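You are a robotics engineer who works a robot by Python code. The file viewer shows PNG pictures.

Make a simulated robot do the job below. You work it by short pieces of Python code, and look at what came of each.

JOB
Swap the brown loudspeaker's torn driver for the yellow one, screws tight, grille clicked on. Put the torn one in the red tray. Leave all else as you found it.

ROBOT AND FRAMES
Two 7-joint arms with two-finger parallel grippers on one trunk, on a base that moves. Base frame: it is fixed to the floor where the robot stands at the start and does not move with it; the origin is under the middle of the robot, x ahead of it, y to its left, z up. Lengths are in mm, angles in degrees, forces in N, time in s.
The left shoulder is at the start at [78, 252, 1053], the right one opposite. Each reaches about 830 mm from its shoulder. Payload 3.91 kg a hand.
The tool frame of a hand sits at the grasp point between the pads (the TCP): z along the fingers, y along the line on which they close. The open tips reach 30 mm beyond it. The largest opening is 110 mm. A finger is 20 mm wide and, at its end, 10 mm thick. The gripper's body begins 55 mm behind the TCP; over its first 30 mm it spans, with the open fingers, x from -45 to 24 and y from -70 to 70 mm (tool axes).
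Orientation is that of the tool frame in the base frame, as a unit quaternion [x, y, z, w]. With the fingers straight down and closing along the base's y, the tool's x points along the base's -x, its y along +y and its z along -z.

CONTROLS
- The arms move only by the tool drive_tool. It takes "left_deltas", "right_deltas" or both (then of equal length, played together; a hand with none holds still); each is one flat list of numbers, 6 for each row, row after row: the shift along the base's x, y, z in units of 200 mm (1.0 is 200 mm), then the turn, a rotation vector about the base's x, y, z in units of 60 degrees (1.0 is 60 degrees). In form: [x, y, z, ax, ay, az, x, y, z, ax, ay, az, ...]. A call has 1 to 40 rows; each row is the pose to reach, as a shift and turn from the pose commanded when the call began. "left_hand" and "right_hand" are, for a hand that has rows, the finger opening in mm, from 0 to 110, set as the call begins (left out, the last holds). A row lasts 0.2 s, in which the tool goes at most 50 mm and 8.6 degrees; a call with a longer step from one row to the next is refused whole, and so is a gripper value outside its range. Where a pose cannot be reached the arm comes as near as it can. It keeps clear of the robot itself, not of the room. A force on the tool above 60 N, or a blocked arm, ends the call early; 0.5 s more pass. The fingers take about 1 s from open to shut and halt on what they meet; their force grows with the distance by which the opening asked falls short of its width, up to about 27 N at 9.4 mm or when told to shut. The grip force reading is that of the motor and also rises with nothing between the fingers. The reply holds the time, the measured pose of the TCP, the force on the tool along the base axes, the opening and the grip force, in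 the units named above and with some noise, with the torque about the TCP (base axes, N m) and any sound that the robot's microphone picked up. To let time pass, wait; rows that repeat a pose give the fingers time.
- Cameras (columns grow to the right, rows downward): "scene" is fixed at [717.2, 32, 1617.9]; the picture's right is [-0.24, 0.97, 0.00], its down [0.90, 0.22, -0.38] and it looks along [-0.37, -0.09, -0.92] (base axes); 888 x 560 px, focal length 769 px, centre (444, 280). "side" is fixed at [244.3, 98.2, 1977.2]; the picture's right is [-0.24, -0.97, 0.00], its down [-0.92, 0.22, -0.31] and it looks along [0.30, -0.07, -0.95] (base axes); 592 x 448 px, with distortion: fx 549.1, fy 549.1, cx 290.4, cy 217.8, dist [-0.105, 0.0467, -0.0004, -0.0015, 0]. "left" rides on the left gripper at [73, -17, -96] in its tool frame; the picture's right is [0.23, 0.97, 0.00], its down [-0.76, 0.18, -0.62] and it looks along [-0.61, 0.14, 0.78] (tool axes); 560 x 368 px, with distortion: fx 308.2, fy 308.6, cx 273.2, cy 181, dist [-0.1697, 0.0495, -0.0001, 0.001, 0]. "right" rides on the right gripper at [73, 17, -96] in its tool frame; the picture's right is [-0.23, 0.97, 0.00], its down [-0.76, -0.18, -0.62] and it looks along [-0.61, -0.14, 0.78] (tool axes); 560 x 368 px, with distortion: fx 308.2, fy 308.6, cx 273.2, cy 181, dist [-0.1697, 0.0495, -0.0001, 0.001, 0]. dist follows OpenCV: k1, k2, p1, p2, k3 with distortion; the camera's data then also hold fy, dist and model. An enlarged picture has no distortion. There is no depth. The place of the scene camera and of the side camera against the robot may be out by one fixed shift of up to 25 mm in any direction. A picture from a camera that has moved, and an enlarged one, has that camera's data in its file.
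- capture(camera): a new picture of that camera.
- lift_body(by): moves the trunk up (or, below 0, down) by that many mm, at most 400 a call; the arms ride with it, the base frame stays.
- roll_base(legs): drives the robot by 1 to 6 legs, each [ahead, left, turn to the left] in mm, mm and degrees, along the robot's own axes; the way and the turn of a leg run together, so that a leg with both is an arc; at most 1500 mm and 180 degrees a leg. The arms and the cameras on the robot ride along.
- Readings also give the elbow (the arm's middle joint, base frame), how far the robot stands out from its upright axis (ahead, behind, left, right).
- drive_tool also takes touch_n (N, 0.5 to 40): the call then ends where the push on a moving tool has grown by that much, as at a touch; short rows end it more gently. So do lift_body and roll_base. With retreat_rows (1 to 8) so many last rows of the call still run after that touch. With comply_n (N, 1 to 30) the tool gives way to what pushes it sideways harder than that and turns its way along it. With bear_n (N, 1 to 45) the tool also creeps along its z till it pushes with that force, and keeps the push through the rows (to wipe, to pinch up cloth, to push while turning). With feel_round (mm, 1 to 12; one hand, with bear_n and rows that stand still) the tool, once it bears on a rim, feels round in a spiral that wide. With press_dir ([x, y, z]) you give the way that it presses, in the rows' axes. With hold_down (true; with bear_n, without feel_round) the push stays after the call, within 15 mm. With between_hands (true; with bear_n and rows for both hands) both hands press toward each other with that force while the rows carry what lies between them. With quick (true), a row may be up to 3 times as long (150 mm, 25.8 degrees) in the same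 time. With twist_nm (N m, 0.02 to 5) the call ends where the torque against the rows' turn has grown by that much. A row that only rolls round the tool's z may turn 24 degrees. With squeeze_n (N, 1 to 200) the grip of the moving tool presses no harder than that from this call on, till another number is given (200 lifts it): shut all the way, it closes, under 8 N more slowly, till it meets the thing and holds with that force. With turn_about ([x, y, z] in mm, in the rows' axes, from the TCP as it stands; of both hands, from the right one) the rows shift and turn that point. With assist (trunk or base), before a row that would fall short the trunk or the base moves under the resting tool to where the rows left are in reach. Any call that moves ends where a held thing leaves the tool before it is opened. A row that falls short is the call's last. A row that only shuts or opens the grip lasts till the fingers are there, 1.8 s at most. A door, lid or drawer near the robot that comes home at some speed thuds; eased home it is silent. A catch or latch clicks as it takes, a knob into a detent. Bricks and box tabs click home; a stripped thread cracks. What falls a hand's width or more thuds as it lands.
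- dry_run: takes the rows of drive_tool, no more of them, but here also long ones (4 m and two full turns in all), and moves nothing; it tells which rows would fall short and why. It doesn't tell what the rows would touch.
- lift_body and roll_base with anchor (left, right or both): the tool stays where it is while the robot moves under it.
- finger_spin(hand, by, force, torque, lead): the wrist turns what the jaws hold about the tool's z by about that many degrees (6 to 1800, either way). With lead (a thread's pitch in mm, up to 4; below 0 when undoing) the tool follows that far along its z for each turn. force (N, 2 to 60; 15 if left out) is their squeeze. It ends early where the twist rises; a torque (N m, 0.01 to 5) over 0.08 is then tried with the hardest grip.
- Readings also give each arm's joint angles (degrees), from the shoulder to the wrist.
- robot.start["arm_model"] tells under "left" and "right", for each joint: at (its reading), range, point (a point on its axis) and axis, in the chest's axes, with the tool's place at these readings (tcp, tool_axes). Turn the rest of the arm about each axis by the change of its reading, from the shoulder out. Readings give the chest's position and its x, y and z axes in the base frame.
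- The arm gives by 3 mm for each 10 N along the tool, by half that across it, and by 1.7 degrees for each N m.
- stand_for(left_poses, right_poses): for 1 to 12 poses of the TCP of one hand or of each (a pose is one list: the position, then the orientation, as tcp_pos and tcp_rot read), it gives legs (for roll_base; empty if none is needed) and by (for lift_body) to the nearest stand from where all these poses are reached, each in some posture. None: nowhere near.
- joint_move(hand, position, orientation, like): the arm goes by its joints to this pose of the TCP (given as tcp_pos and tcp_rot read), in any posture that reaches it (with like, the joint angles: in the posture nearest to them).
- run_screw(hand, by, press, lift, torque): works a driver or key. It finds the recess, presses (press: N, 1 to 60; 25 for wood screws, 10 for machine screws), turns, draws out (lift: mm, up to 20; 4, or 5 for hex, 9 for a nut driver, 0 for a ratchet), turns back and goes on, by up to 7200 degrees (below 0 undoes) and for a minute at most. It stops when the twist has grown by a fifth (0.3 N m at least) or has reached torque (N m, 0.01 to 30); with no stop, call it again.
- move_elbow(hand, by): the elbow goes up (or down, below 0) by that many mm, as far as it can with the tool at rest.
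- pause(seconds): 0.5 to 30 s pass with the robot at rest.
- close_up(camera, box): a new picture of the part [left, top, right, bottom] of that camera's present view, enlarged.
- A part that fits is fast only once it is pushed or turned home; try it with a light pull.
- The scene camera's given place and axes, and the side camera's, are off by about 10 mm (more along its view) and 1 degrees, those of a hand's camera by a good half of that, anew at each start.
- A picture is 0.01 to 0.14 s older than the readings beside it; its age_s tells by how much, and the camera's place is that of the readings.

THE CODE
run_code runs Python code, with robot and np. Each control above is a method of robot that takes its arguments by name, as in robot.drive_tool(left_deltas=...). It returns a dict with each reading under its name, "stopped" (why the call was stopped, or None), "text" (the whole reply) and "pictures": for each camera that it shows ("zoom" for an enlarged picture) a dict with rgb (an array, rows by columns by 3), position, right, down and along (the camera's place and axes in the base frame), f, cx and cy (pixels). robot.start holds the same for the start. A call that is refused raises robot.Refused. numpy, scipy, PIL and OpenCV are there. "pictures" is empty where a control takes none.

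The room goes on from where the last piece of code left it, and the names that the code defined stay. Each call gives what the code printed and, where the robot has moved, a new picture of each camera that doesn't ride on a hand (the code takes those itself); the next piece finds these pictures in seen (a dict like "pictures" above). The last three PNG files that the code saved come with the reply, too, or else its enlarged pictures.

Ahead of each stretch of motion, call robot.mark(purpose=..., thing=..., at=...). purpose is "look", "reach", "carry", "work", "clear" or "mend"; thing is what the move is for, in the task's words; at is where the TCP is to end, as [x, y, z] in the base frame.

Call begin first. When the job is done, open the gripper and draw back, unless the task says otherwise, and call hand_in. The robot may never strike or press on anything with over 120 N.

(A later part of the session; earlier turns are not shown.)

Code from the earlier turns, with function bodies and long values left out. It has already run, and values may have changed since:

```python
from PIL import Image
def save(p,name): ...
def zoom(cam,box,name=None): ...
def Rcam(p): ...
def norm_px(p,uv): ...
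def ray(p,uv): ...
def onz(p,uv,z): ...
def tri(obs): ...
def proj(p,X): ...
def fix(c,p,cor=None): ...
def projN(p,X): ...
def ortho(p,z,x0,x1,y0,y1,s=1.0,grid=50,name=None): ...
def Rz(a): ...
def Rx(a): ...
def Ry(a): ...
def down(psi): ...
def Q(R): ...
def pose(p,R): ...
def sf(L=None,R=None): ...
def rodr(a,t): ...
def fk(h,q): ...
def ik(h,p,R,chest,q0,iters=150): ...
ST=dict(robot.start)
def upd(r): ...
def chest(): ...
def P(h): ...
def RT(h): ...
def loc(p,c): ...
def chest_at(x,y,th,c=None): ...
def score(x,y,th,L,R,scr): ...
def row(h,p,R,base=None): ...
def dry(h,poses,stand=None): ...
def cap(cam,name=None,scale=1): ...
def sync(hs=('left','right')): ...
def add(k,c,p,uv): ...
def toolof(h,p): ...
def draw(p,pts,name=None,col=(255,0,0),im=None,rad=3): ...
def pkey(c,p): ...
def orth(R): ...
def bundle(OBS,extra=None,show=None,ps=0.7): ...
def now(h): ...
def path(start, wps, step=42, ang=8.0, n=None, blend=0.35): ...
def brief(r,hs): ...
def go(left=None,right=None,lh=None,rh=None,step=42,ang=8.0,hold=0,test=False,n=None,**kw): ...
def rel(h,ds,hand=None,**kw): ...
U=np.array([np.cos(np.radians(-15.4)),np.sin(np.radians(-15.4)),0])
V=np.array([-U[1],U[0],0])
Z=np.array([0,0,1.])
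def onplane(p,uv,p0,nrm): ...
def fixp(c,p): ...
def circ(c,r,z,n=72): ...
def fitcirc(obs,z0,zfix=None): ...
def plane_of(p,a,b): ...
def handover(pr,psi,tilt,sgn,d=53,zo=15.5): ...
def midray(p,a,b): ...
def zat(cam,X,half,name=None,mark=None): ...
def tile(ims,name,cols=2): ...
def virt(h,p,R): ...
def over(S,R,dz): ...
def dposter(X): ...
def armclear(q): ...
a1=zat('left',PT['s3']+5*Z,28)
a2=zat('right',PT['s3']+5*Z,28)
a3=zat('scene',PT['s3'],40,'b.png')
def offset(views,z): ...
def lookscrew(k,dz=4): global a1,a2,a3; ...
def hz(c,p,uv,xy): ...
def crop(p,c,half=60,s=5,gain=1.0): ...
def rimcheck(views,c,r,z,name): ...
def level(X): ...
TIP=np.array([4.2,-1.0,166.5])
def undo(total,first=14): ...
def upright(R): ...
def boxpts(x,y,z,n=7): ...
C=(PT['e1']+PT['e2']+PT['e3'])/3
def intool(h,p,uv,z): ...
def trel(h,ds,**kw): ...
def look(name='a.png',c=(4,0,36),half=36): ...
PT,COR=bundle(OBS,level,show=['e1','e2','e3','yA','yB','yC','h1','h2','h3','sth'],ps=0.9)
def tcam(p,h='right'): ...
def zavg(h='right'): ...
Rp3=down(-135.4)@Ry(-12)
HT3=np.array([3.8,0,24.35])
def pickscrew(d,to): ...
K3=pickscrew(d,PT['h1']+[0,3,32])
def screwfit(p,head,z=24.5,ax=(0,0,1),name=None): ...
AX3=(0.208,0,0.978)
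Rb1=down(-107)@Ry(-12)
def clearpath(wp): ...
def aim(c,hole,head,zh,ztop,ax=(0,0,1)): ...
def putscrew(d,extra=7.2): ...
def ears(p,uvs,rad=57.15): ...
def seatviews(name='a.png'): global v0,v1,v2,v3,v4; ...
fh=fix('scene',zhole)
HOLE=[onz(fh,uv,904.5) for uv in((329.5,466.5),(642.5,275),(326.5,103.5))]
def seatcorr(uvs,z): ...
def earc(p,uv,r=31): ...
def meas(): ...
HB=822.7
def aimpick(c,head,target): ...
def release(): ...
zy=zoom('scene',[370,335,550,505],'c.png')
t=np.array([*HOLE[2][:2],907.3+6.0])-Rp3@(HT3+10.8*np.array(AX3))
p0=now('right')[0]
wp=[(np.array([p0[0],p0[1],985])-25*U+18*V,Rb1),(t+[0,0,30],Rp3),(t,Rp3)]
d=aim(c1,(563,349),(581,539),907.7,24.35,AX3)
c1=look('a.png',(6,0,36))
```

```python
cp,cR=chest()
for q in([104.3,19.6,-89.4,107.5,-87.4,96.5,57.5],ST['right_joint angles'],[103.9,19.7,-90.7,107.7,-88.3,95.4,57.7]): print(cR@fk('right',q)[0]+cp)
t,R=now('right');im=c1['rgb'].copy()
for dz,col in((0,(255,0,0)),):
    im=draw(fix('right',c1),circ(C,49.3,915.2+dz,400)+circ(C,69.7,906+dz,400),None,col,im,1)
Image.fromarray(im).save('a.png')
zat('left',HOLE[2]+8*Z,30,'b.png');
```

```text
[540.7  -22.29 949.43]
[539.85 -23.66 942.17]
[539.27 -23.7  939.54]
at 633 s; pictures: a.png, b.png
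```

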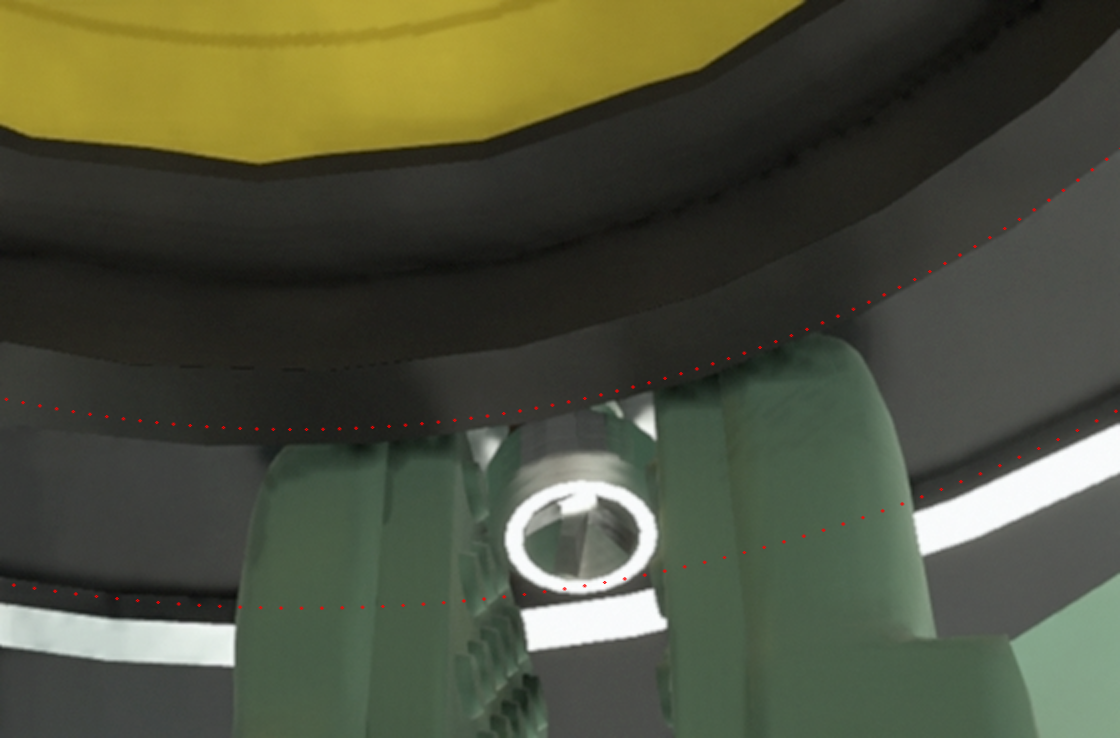

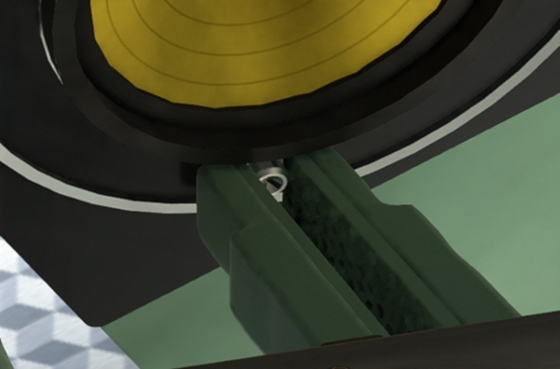

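```python
zl=zat('left',HOLE[2]+8*Z,30);fl=fix('left',zl)
for z in(915.7,918.7): print(z,proj(fix('right',c1),[*HOLE[2][:2],z])+[0,14],proj(fl,[*HOLE[2][:2],z]))
im=draw(fl,circ(C,49.3,915.2,200)+circ(C,69.7,906,200),None,(255,0,0),(255*(zl['rgb']/255.)**0.55).astype(np.uint8),0.5)
Image.fromarray(crop(im,(275,185),130,3)).save('a.png')
```

```text
915.7 [600.97 538.33] [276.52 192.22]
918.7 [604.21 580.99] [282.   201.19]
at 633 s; pictures: a.png
```

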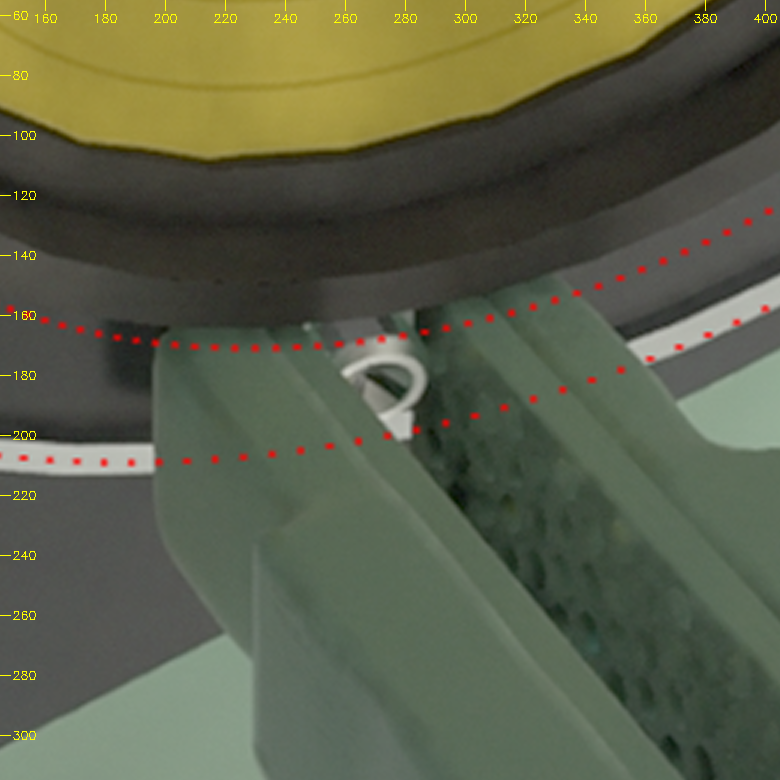

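```python
release();c4=look('a.png',(7,0,40))
for p,y in(([640,-190,1065],-180),([620,-190,1065],-180),([640,-185,1075],-170),([650,-185,1075],-160),([630,-190,1060],-195)):
    print(p,y,[proj(virt('right',p,down(y)),PT[k]).round() for k in('s1','s2','s3')],ik('right',p,down(y),chest(),ST['right_joint angles'])[0])
```

```text
t=634.2 stopped=None
 right pos [537.7, -22.4, 956.0] cam [537.   -22.37 956.13] F [0.6, 0.1, -0.3] T [0.02, 0.01, 0.02] open 18.0 grip 0.0 q [104.8, 19.8, -88.7, 108.1, -86.7, 97.0, 57.9]
 # right joints allow a turn about the tool's z of: [110.0, -230.0]
[640, -190, 1065] -180 [array([ 87., 124.]), array([ 71., 189.]), array([150., 192.])] [114.79  51.89 -80.01 115.88 -83.15 100.13  78.61]
[620, -190, 1065] -180 [array([ 76., 106.]), array([ 61., 176.]), array([142., 178.])] [114.84  52.85 -79.61 120.05 -82.2  100.    81.91]
[640, -185, 1075] -170 [array([80., 88.]), array([ 50., 153.]), array([133., 167.])] [115.56  50.78 -79.19 115.11 -82.2  101.23  69.18]
[650, -185, 1075] -160 [array([71., 65.]), array([ 26., 126.]), array([113., 153.])] [115.33  50.23 -79.12 112.98 -82.79 101.43  57.54]
[630, -190, 1060] -195 [array([109., 158.]), array([112., 222.]), array([183., 210.])] [114.68  52.54 -80.56 118.19 -83.14  99.35  95.21]
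at 634 s; pictures: scene, side, a.png
```

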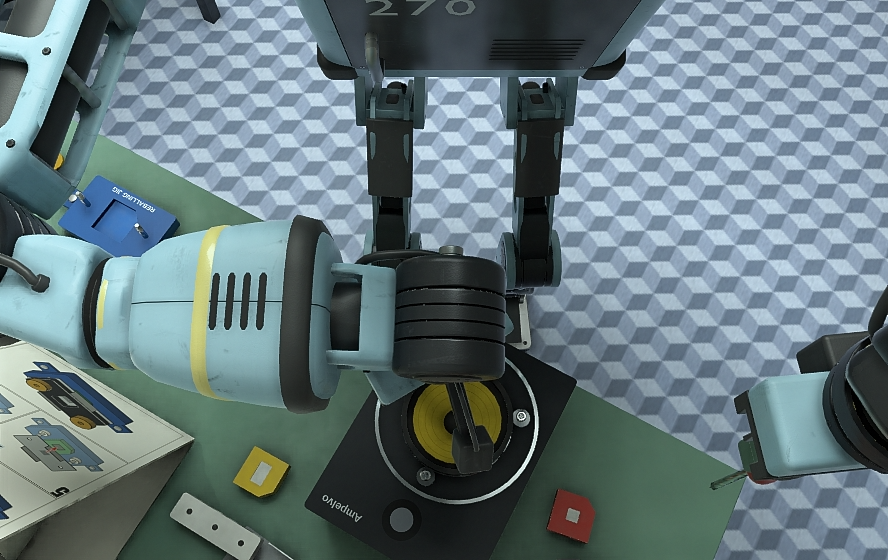

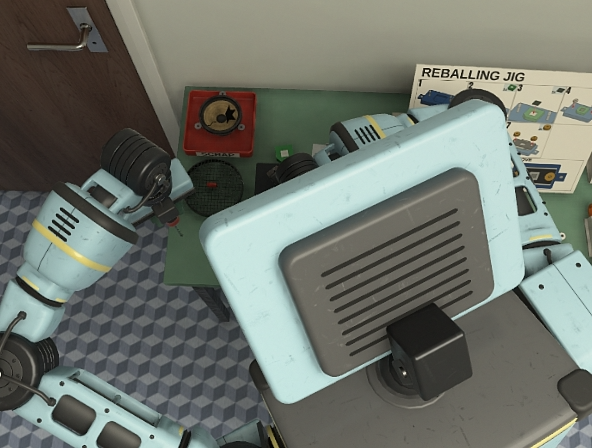

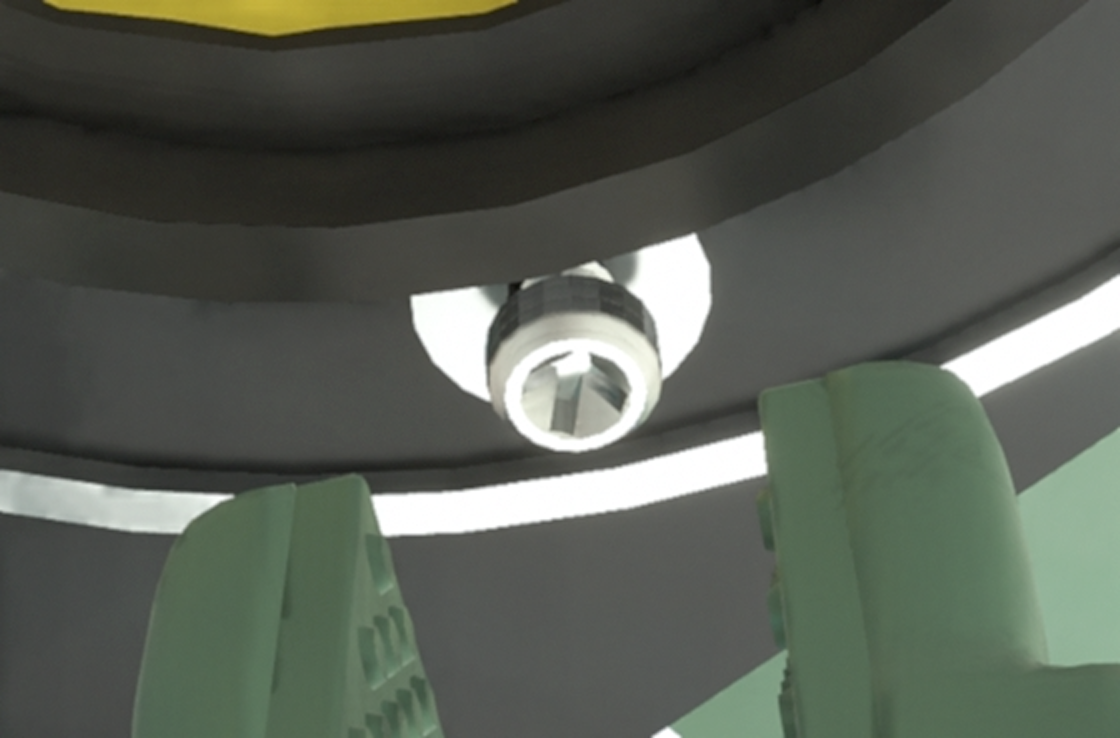

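```python
SH={k:np.array([*HOLE[i][:2],915.6]) for i,k in enumerate(('s1','s2','s3'))}
p_,R_=now('left');Rs=upright(R_);p0=now('right')[0]
robot.mark(purpose='carry',thing='screwdriver',at=list(over(SH['s2'],Rs,6)))
go(right=[(p0+[8,-30,30],down(-142)@Ry(-9)),([640,-190,1065],down(-175))],
   left=[(p_+[-3,-25,0],R_),(over(SH['s2'],Rs,22),Rs),(over(SH['s2'],Rs,7),Rs)],rh=44,step=24)
def lookscrew(k,dz=4):
    global a1,a2,a3
    a1=zat('left',PT[k]+dz*Z,28);a2=zat('right',PT[k]+dz*Z,28);a3=zoom('scene',[370,335,550,505],'b.png');tile([a1,a2],'a.png')
    p_,R_=now('left');print('tip',p_+R_@TIP,'z axis',R_[:,2]*57.3,'yaw',np.degrees(np.arctan2(-R_[1,0],-R_[0,0])))
lookscrew('s2')
```

```text
t=636.8 stopped=None
 left pos [562.3, 70.9, 1091.9] cam [ 562.35   70.27 1090.8 ] F [-0.3, -0.4, -1.6] T [0.01, -0.01, -0.01] open 29.1 grip 27.0 q [125.5, 20.2, -88.4, 103.0, -74.8, 92.7, 89.0]
 right pos [641.2, -190.8, 1066.3] cam [ 640.46 -189.68 1066.1 ] F [0.6, 0.2, -0.7] T [0.04, 0.0, 0.0] open 44.1 grip 0.0 q [113.7, 51.8, -78.5, 115.3, -83.6, 101.1, 73.0]
 # left joints allow a turn about the tool's z of: [260.0, -120.0]
 # right joints allow a turn about the tool's z of: [100.0, -240.0]
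tip [562.33  69.81 924.24] z axis [ -1.25  -0.96 -57.28] yaw -160.552824283489
at 637 s; pictures: scene, side, b.png, a.png
```

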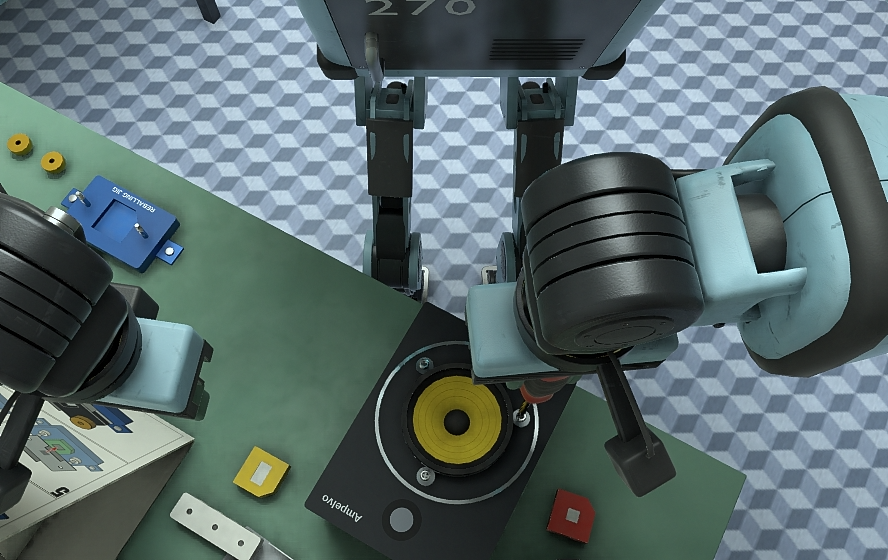

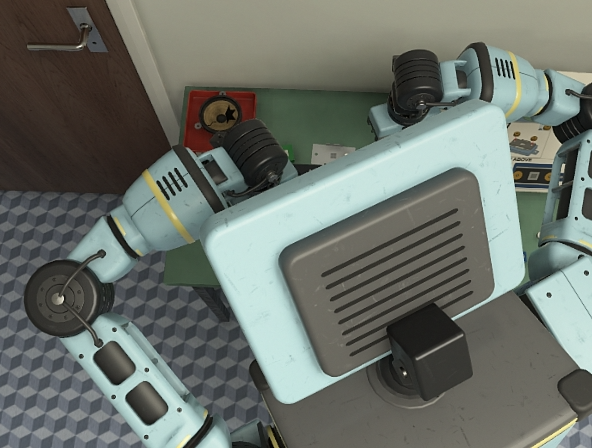

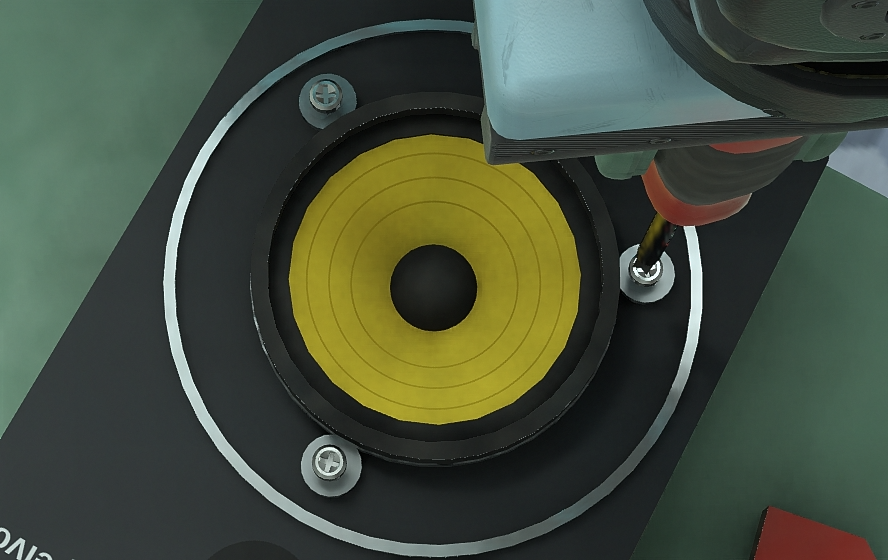

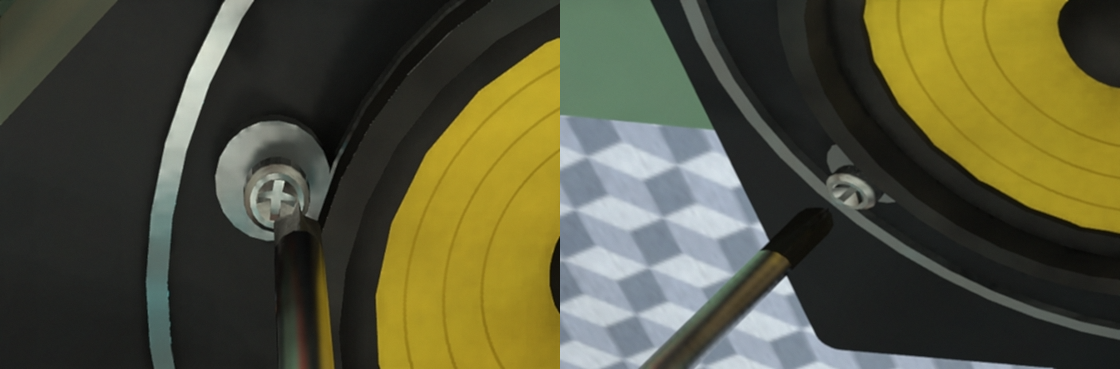

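```python
d=offset([('left',a1,(277,199),(297,237),(307,366)),('right',a2,(288,194),(216,258),(100,366))],915.6);print('move by',d)
robot.mark(purpose='work',thing='screw',at=list(now('left')[0]+[d[0],d[1],-12]))
rel('left',[[d[0],d[1],-3]])
r=upd(robot.run_screw(hand='left',by=900,press=10,lift=4));brief(r,['left'])
lookscrew('s2')
```

```text
left head [562.38  71.68 915.6 ] n [-0.61  0.79  0.  ] d 2.30
right head [562.47  73.68 915.6 ] n [ 0.88  0.48 -0.03] d -0.39
move by [-1.44  1.8 ]
t=637.2 stopped=None
 left pos [561.0, 72.7, 1087.6] cam [ 561.49   72.5  1085.7 ] F [-0.5, 0.0, -0.9] T [0.04, 0.0, 0.01] open 29.1 grip 26.9 q [125.2, 20.7, -88.5, 103.8, -75.1, 92.4, 89.1]
 # left joints allow a turn about the tool's z of: [260.0, -120.0]
t=691.4 stopped=None
 left pos [561.4, 68.5, 1083.5] cam [ 563.52   68.01 1082.87] F [0.1, 0.2, -0.4] T [0.03, 0.02, -0.01] open 29.1 grip 26.6 q [116.6, 18.9, -79.1, 105.3, -84.5, 100.7, -131.5]
 # turned: 403.0
tip [564.69  70.73 916.34] z axis [  1.86   0.65 -57.27] yaw -24.641034712057248
at 691 s; pictures: scene, side, b.png, a.png
```

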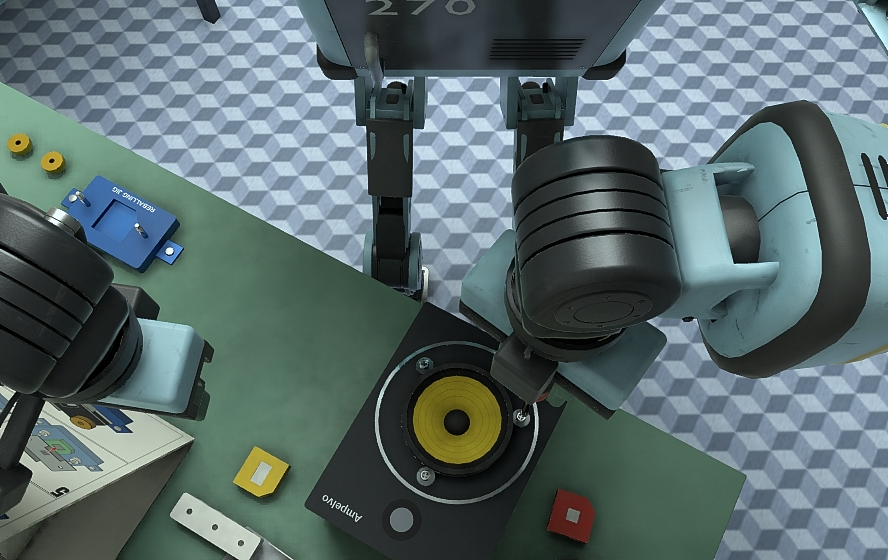

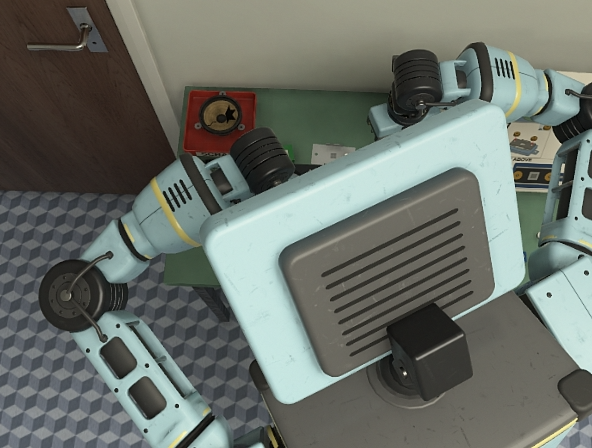

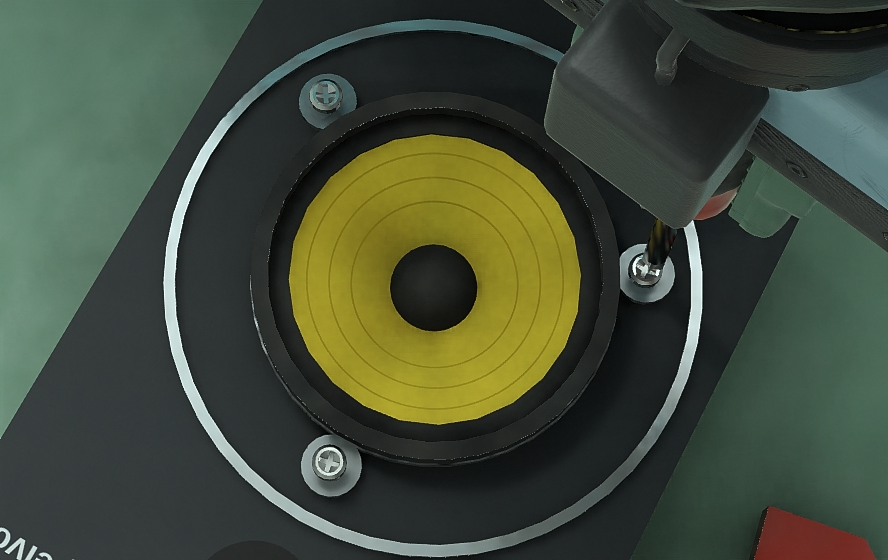

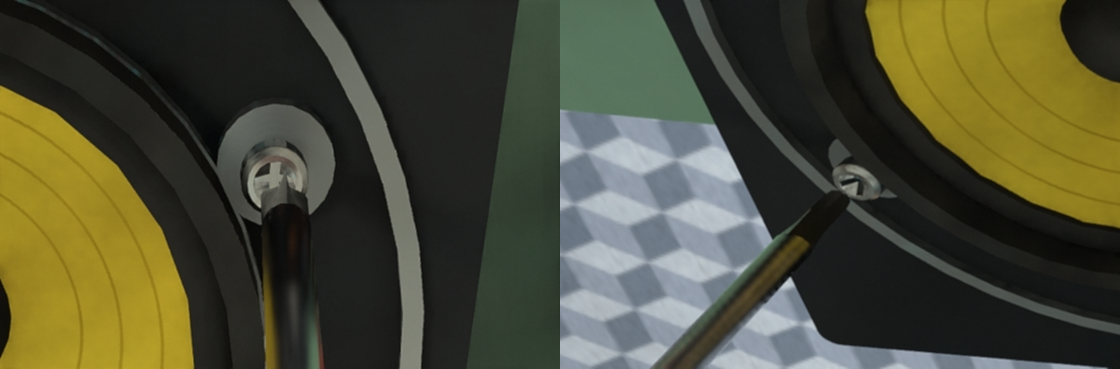

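```python
r=upd(robot.run_screw(hand='left',by=900,press=10,lift=4));brief(r,['left'])
lookscrew('s2')
```

```text
t=738.8 stopped=None
 left pos [562.4, 66.9, 1078.0] cam [ 564.35   67.39 1076.84] F [-0.5, -0.8, -0.6] T [0.03, -0.02, -0.01] open 29.1 grip 27.0 q [118.4, 18.7, -81.9, 105.7, -84.3, 99.1, -97.3]
 # turned: 898.0
tip [567.32  71.12 910.36] z axis [  2.39   1.85 -57.22] yaw 9.001953575882437
at 739 s; pictures: scene, side, b.png, a.png
```

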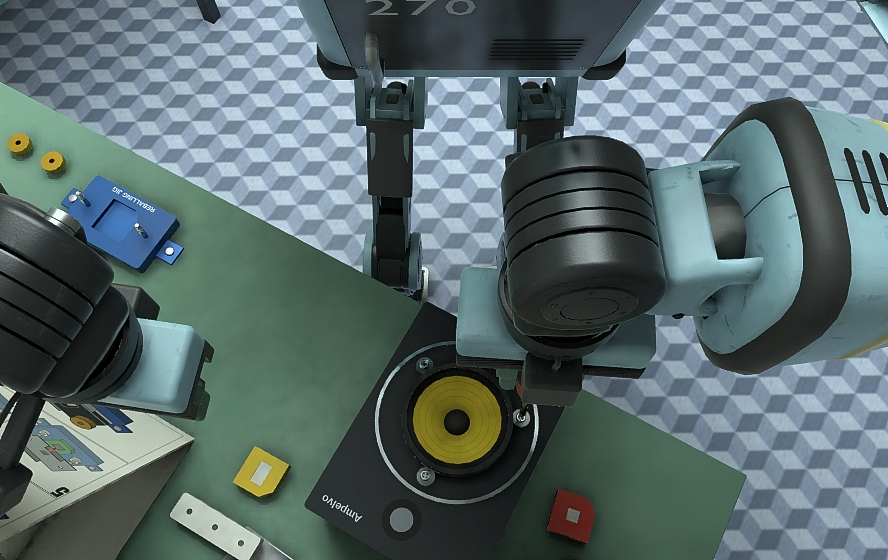

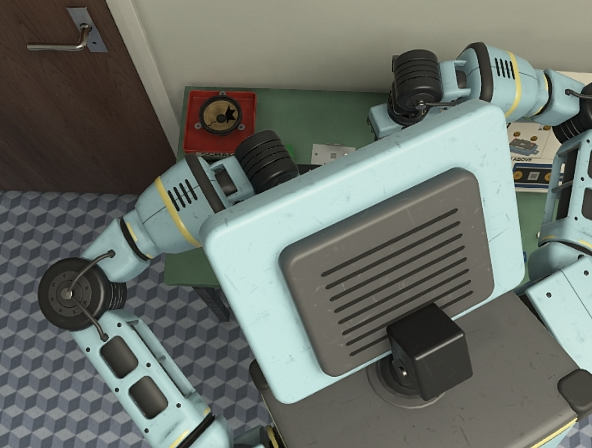

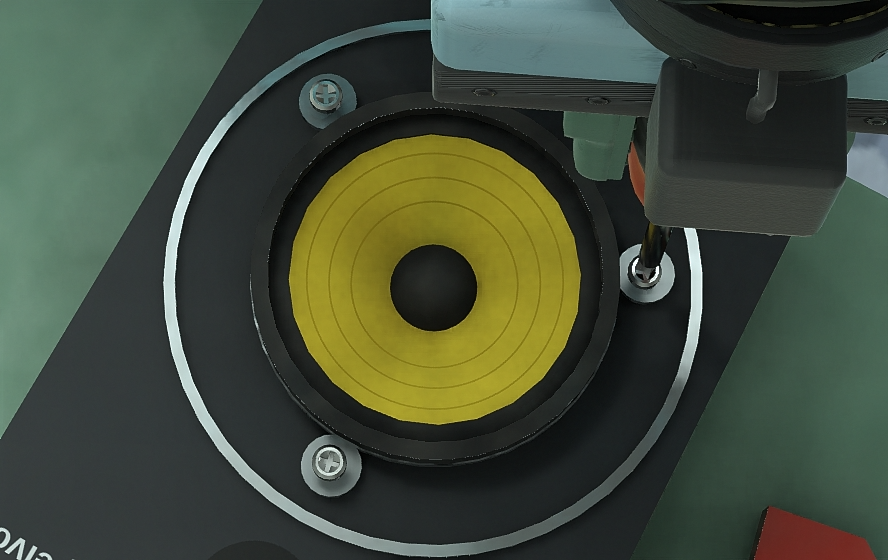

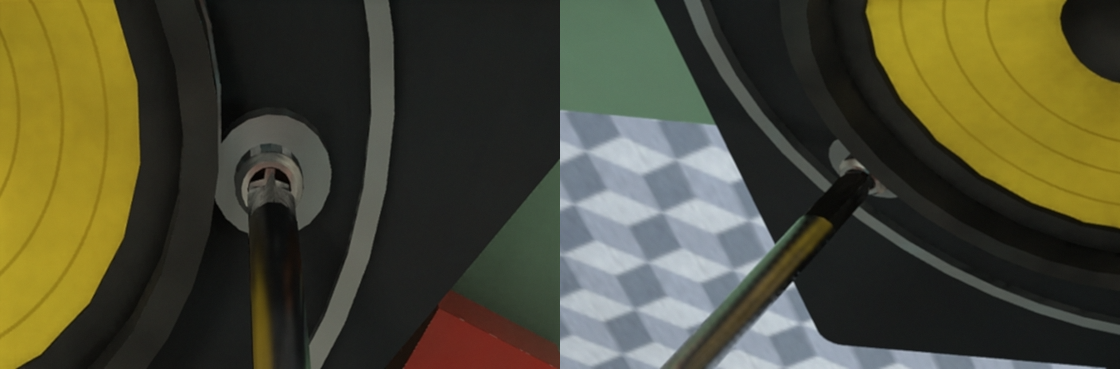

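```python
def retip(head,zt=165.5):
    global TIP
    X=onz(tcam(a1,'left'),head,zt);print('tip in tool',X);TIP=np.array([X[0],X[1],166.0])
retip((269,186))
def toscrew(S,yaw=None):
    p_,R_=now('left');Rs=upright(R_ if yaw is None else down(yaw))
    robot.mark(purpose='carry',thing='screwdriver',at=list(over(S,Rs,6)))
    a=p_.copy();a[2]=1093;b=over(S,Rs,0);b[2]=1096
    go(left=[(a,R_),(b,Rs),(over(S,Rs,7),Rs)],step=18)
toscrew(SH['s3']);lookscrew('s3')
```

```text
tip in tool [  6.63  -0.96 165.5 ]
t=740.8 stopped=None
 left pos [535.4, -23.1, 1090.9] cam [ 536.72  -21.88 1089.26] F [-0.2, 0.1, 0.3] T [-0.03, -0.01, -0.03] open 29.1 grip 27.1 q [120.3, 5.4, -80.8, 102.4, -82.2, 98.5, -86.9]
 # left joints allow a turn about the tool's z of: [80.0, -280.0]
tip [536.71 -21.43 923.13] z axis [  2.2    0.84 -57.25] yaw 9.086825285059746
at 741 s; pictures: scene, side, b.png, a.png
```

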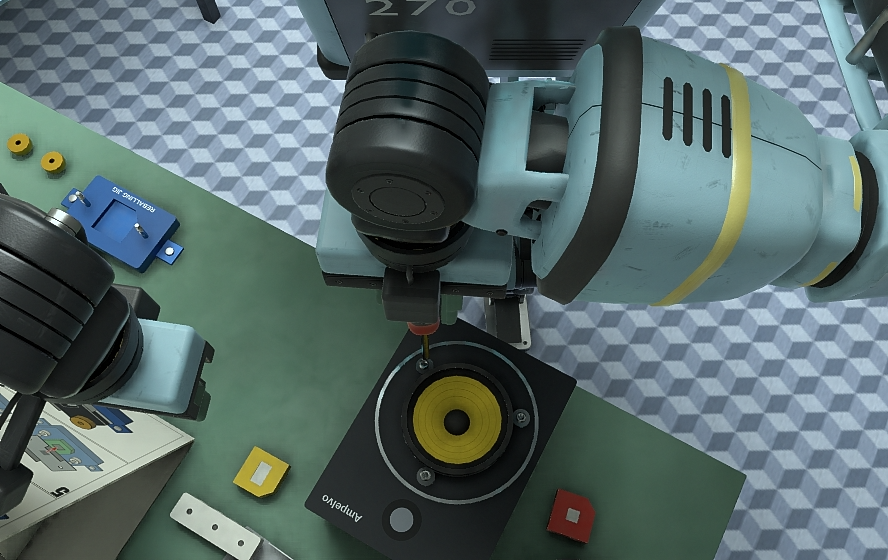

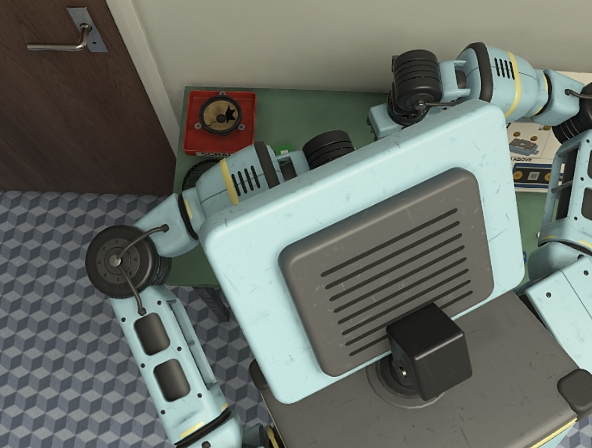

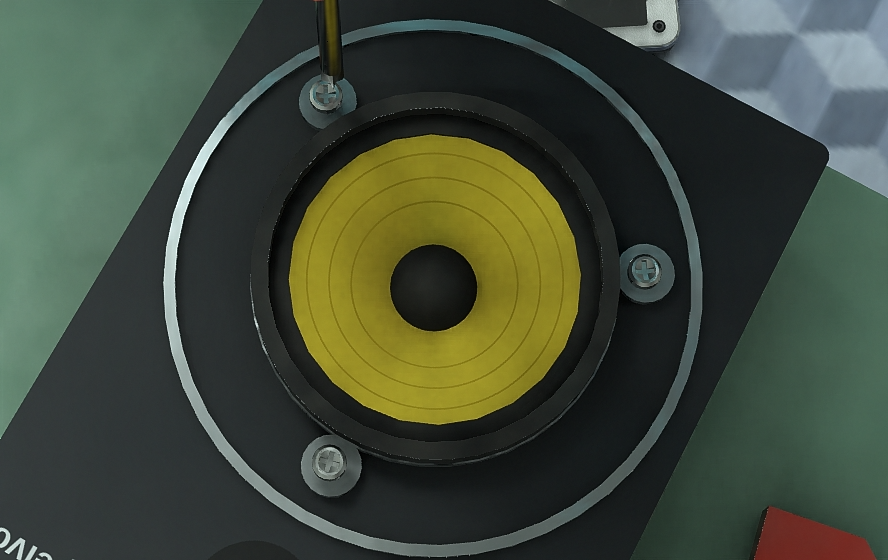

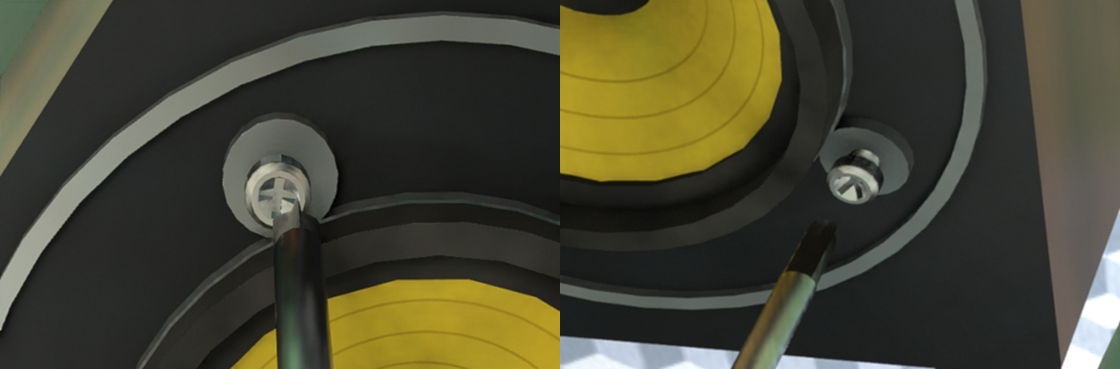

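```python
d=offset([('left',a1,(279,196),(297,235),(306,366)),('right',a2,(291,189),(241,278),(193,366))],915.6);print('move by',d)
robot.mark(purpose='work',thing='screw',at=list(now('left')[0]+[d[0],d[1],-12]))
rel('left',[[d[0],d[1],-2.5]])
def drive(total,press=10,**kw):
    done=0;n=0
    while done<total-60 and n<4:
        r=upd(robot.run_screw(hand='left',by=total-done,press=press,lift=4,**kw));brief(r,['left']);n+=1
        done+=r['turned']
        if r['stopped'] or r['turned']<100 or len([l for l in r['text'].split('\n') if not l.startswith(('time_s','left_','right_','trunk travel','robot x','stands out','chest ','turned'))]): break
    print('turned in all',done);return r
r=drive(1200)
lookscrew('s3')
```

```text
left head [537.96 -23.   915.6 ] n [ 0.45 -0.89  0.  ] d 2.06
right head [536.9  -22.02 915.6 ] n [0.68 0.73 0.01] d -0.22
move by [ 1.39 -1.6 ]
t=741.3 stopped=None
 left pos [535.9, -24.0, 1087.2] cam [ 537.45  -24.21 1086.41] F [-0.2, 0.7, -1.2] T [0.02, 0.0, 0.02] open 29.1 grip 27.3 q [120.1, 5.3, -81.1, 102.1, -82.5, 98.3, -87.0]
 # left joints allow a turn about the tool's z of: [80.0, -280.0]
t=801.3 stopped=None
 left pos [530.2, -26.2, 1084.5] cam [ 533.18  -25.7  1082.73] F [0.0, -0.6, -1.1] T [-0.01, 0.02, -0.02] open 29.1 grip 27.1 q [116.3, 5.9, -79.0, 104.9, -86.3, 99.0, -130.5]
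 # turned: 503.0
t=839.5 stopped=None
 left pos [532.1, -25.6, 1080.6] cam [ 532.21  -24.07 1077.51] F [0.8, 0.3, -1.1] T [0.02, -0.02, -0.01] open 29.1 grip 27.5 q [118.5, 5.6, -82.1, 105.0, -85.6, 97.3, -79.1]
 # turned: 695.0
turned in all 1198.0
tip [538.57 -22.78 911.5 ] z axis [  4.31   1.35 -57.12] yaw 15.009675058047124
at 840 s; pictures: scene, side, b.png, a.png
```

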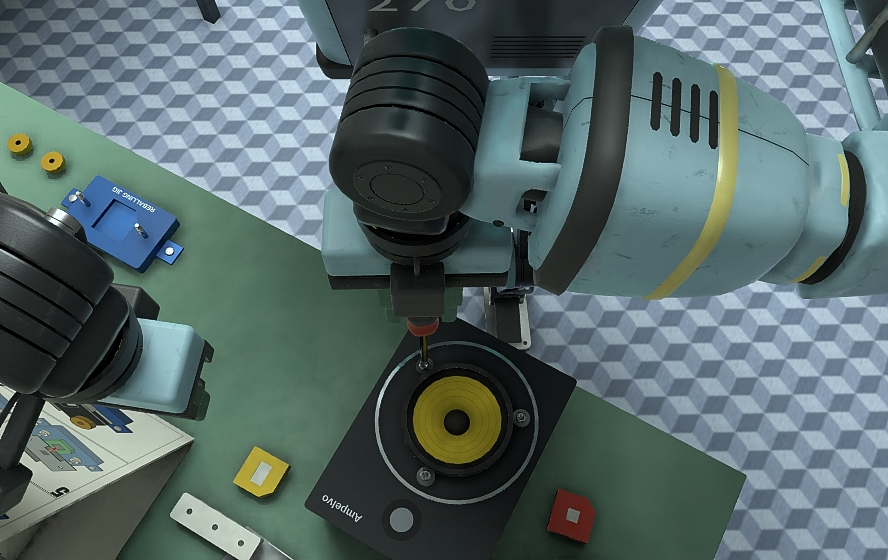

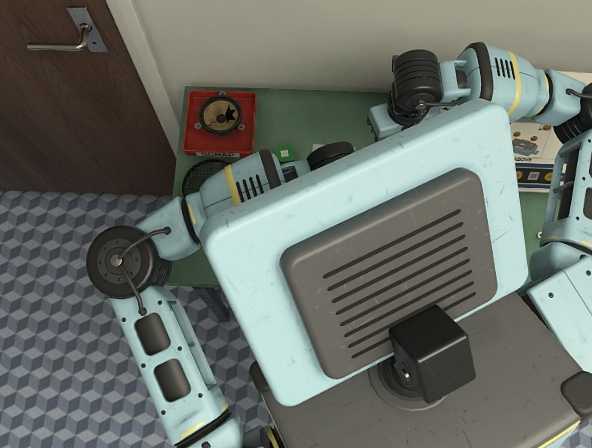

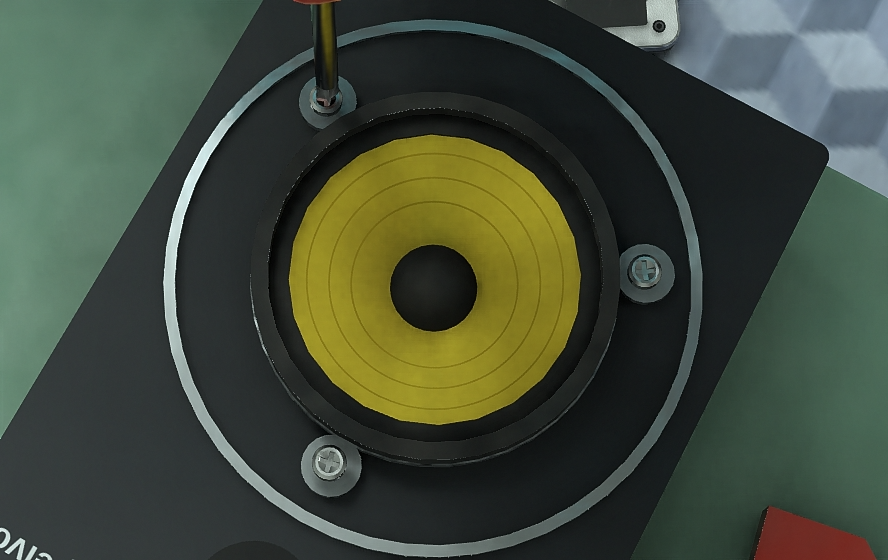

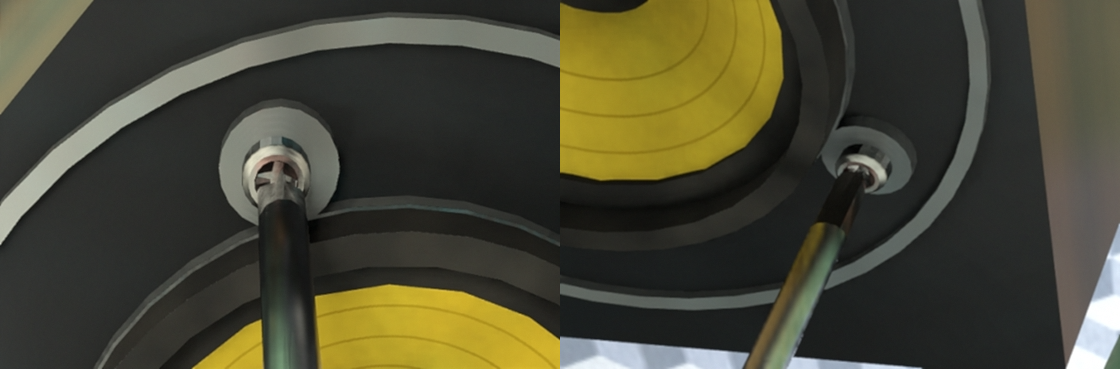

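```python
retip((278,179))
def toscrew(S,yaw=None):
    p_,R_=now('left');Rs=down(np.degrees(np.arctan2(-R_[1,0],-R_[0,0])) if yaw is None else yaw)
    robot.mark(purpose='carry',thing='screwdriver',at=list(over(S,Rs,6)))
    a=p_.copy();a[2]=1093;b=over(S,Rs,0);b[2]=1096
    go(left=[(a,R_),(b,Rs),(over(S,Rs,7),Rs)],step=18)
toscrew(SH['s1'],40);lookscrew('s1')
```

```text
tip in tool [  7.44  -1.2  165.5 ]
t=841.8 stopped=None
 left pos [635.7, 7.9, 1089.1] cam [ 637.71    8.31 1089.78] F [-0.3, -0.5, -0.8] T [-0.01, 0.02, 0.02] open 29.1 grip 27.5 q [118.1, 3.8, -82.3, 79.6, -84.9, 98.9, -77.4]
 # left joints allow a turn about the tool's z of: [90.0, -250.0]
tip [633.03   2.08 923.79] z axis [  0.09  -0.19 -57.3 ] yaw 39.84199701488178
at 842 s; pictures: scene, side, b.png, a.png
```

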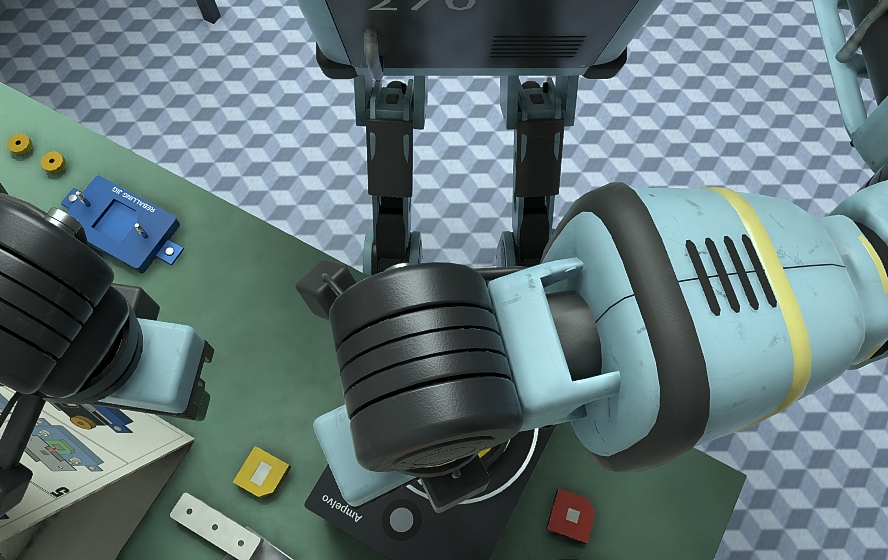

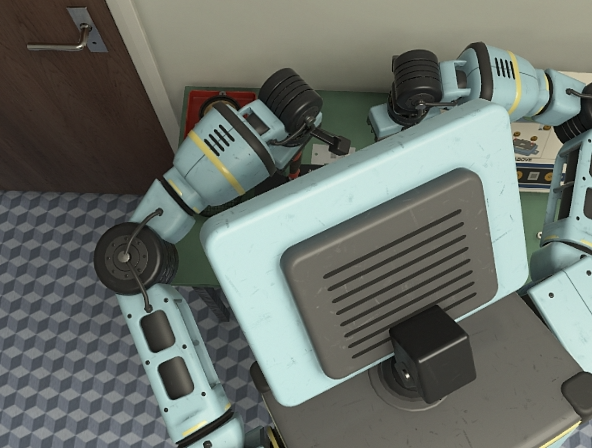

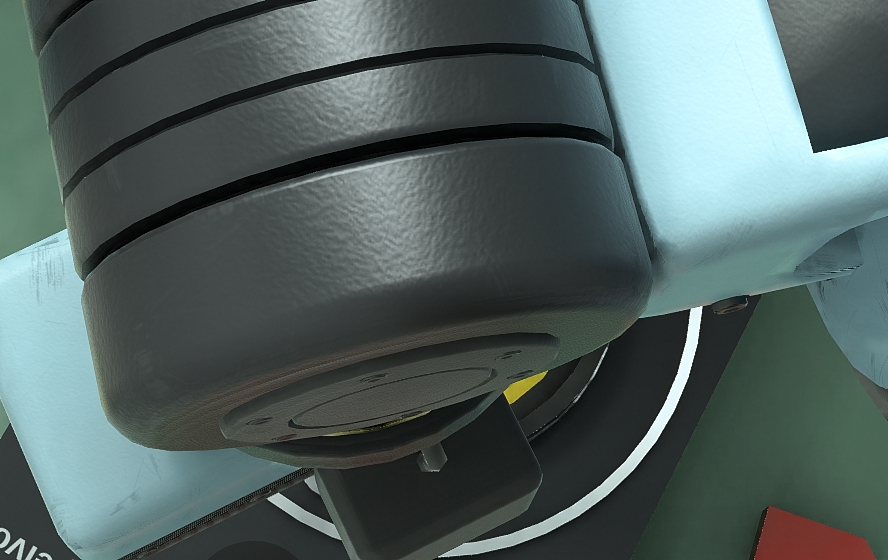

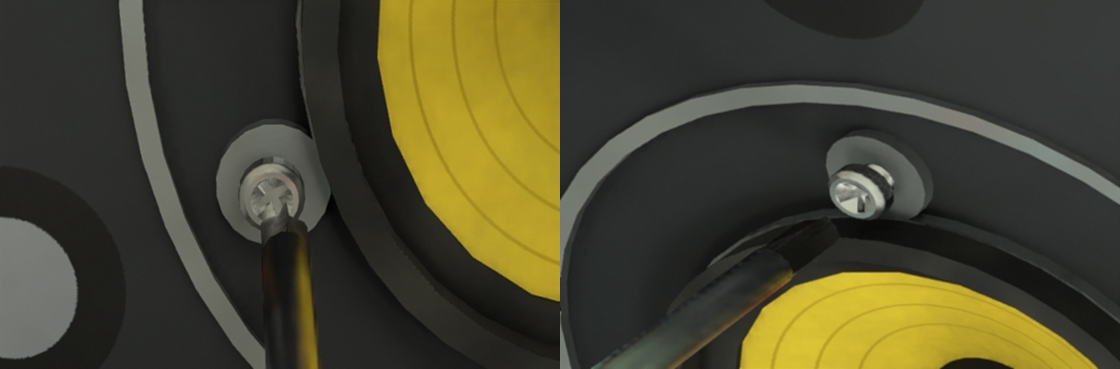

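```python
d=offset([('left',a1,(272,198),(284,238),(293,366)),('right',a2,(294,198),(220,262),(60,366))],915.6);print('move by',d)
robot.mark(purpose='work',thing='screw',at=list(now('left')[0]+[d[0],d[1],-14]))
rel('left',[[d[0],d[1],-2.5]])
r=drive(2700,12);print(r['text'])
lookscrew('s1')
```

```text
left head [634.33   1.91 915.6 ] n [ 0.84 -0.54  0.  ] d 1.24
right head [632.41   2.57 915.6 ] n [ 0.94  0.35 -0.06] d 1.98
move by [1.88 0.64]
t=842.4 stopped=None
 left pos [638.5, 9.1, 1086.8] cam [ 638.82    8.44 1085.49] F [0.6, 0.0, -0.4] T [-0.04, 0.0, -0.03] open 29.1 grip 27.1 q [117.8, 3.8, -82.5, 79.3, -85.2, 98.7, -77.8]
 # left joints allow a turn about the tool's z of: [90.0, -250.0]
t=902.8 stopped=None
 left pos [632.6, 2.0, 1082.8] cam [ 632.85    2.36 1083.03] F [0.6, 0.2, -0.8] T [-0.02, 0.04, 0.04] open 29.1 grip 26.7 q [116.4, 4.0, -81.2, 82.5, -88.2, 98.5, -123.7]
 # turned: 798.0
t=956.3 stopped=the twist has grown
 left pos [631.3, 1.8, 1076.0] cam [ 633.71    1.22 1074.46] F [0.4, 0.7, -0.3] T [-0.03, -0.01, -0.01] open 29.1 grip 26.7 q [115.8, 3.4, -81.8, 82.4, -89.3, 99.1, -86.9]
 # turned: 1057.0
 # stopped: the twist has grown
turned in all 1855.0
time_s: 956.3
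left_tcp_pos: [631.3, 1.8, 1076.0]
left_tcp_rot: [-0.241, 0.97, 0.006, 0.022]
left_ft_force: [0.4, 0.7, -0.3]
left_ft_torque: [-0.03, -0.01, -0.01]
left_opening: 29.1
left_grip_force: 26.7
left_joint angles: [115.8, 3.4, -81.8, 82.4, -89.3, 99.1, -86.9]
left_elbow: [468.7, 260.8, 1215.7]
right_tcp_pos: [640.8, -190.7, 1064.5]
right_tcp_rot: [0.999, 0.045, 0.0, 0.001]
right_ft_force: [0.1, -0.4, -0.7]
right_ft_torque: [0.01, 0.01, 0.01]
right_opening: 44.1
right_grip_force: 0.0
right_joint angles: [112.7, 51.7, -79.1, 115.1, -84.2, 100.5, 72.8]
right_elbow: [547.0, -479.0, 1197.7]
trunk travel left (down, up): [-445.0, 70.0]
robot x, y, heading: [157.7, -65.4, 13.5]
stands out: [535.0, 280.0, 315.0, 564.0]
chest position: [189.6, -57.0, 1193.9]
chest axes: [[0.9035, 0.2232, -0.3659], [-0.2398, 0.9708, 0.0001], [0.3553, 0.0876, 0.9306]]
turned: 1057.0
stopped: the twist has grown
tip [633.76   0.09 908.29] z axis [  2.09   1.18 -57.25] yaw 27.892876302521
at 956 s; pictures: scene, side, b.png, a.png
```

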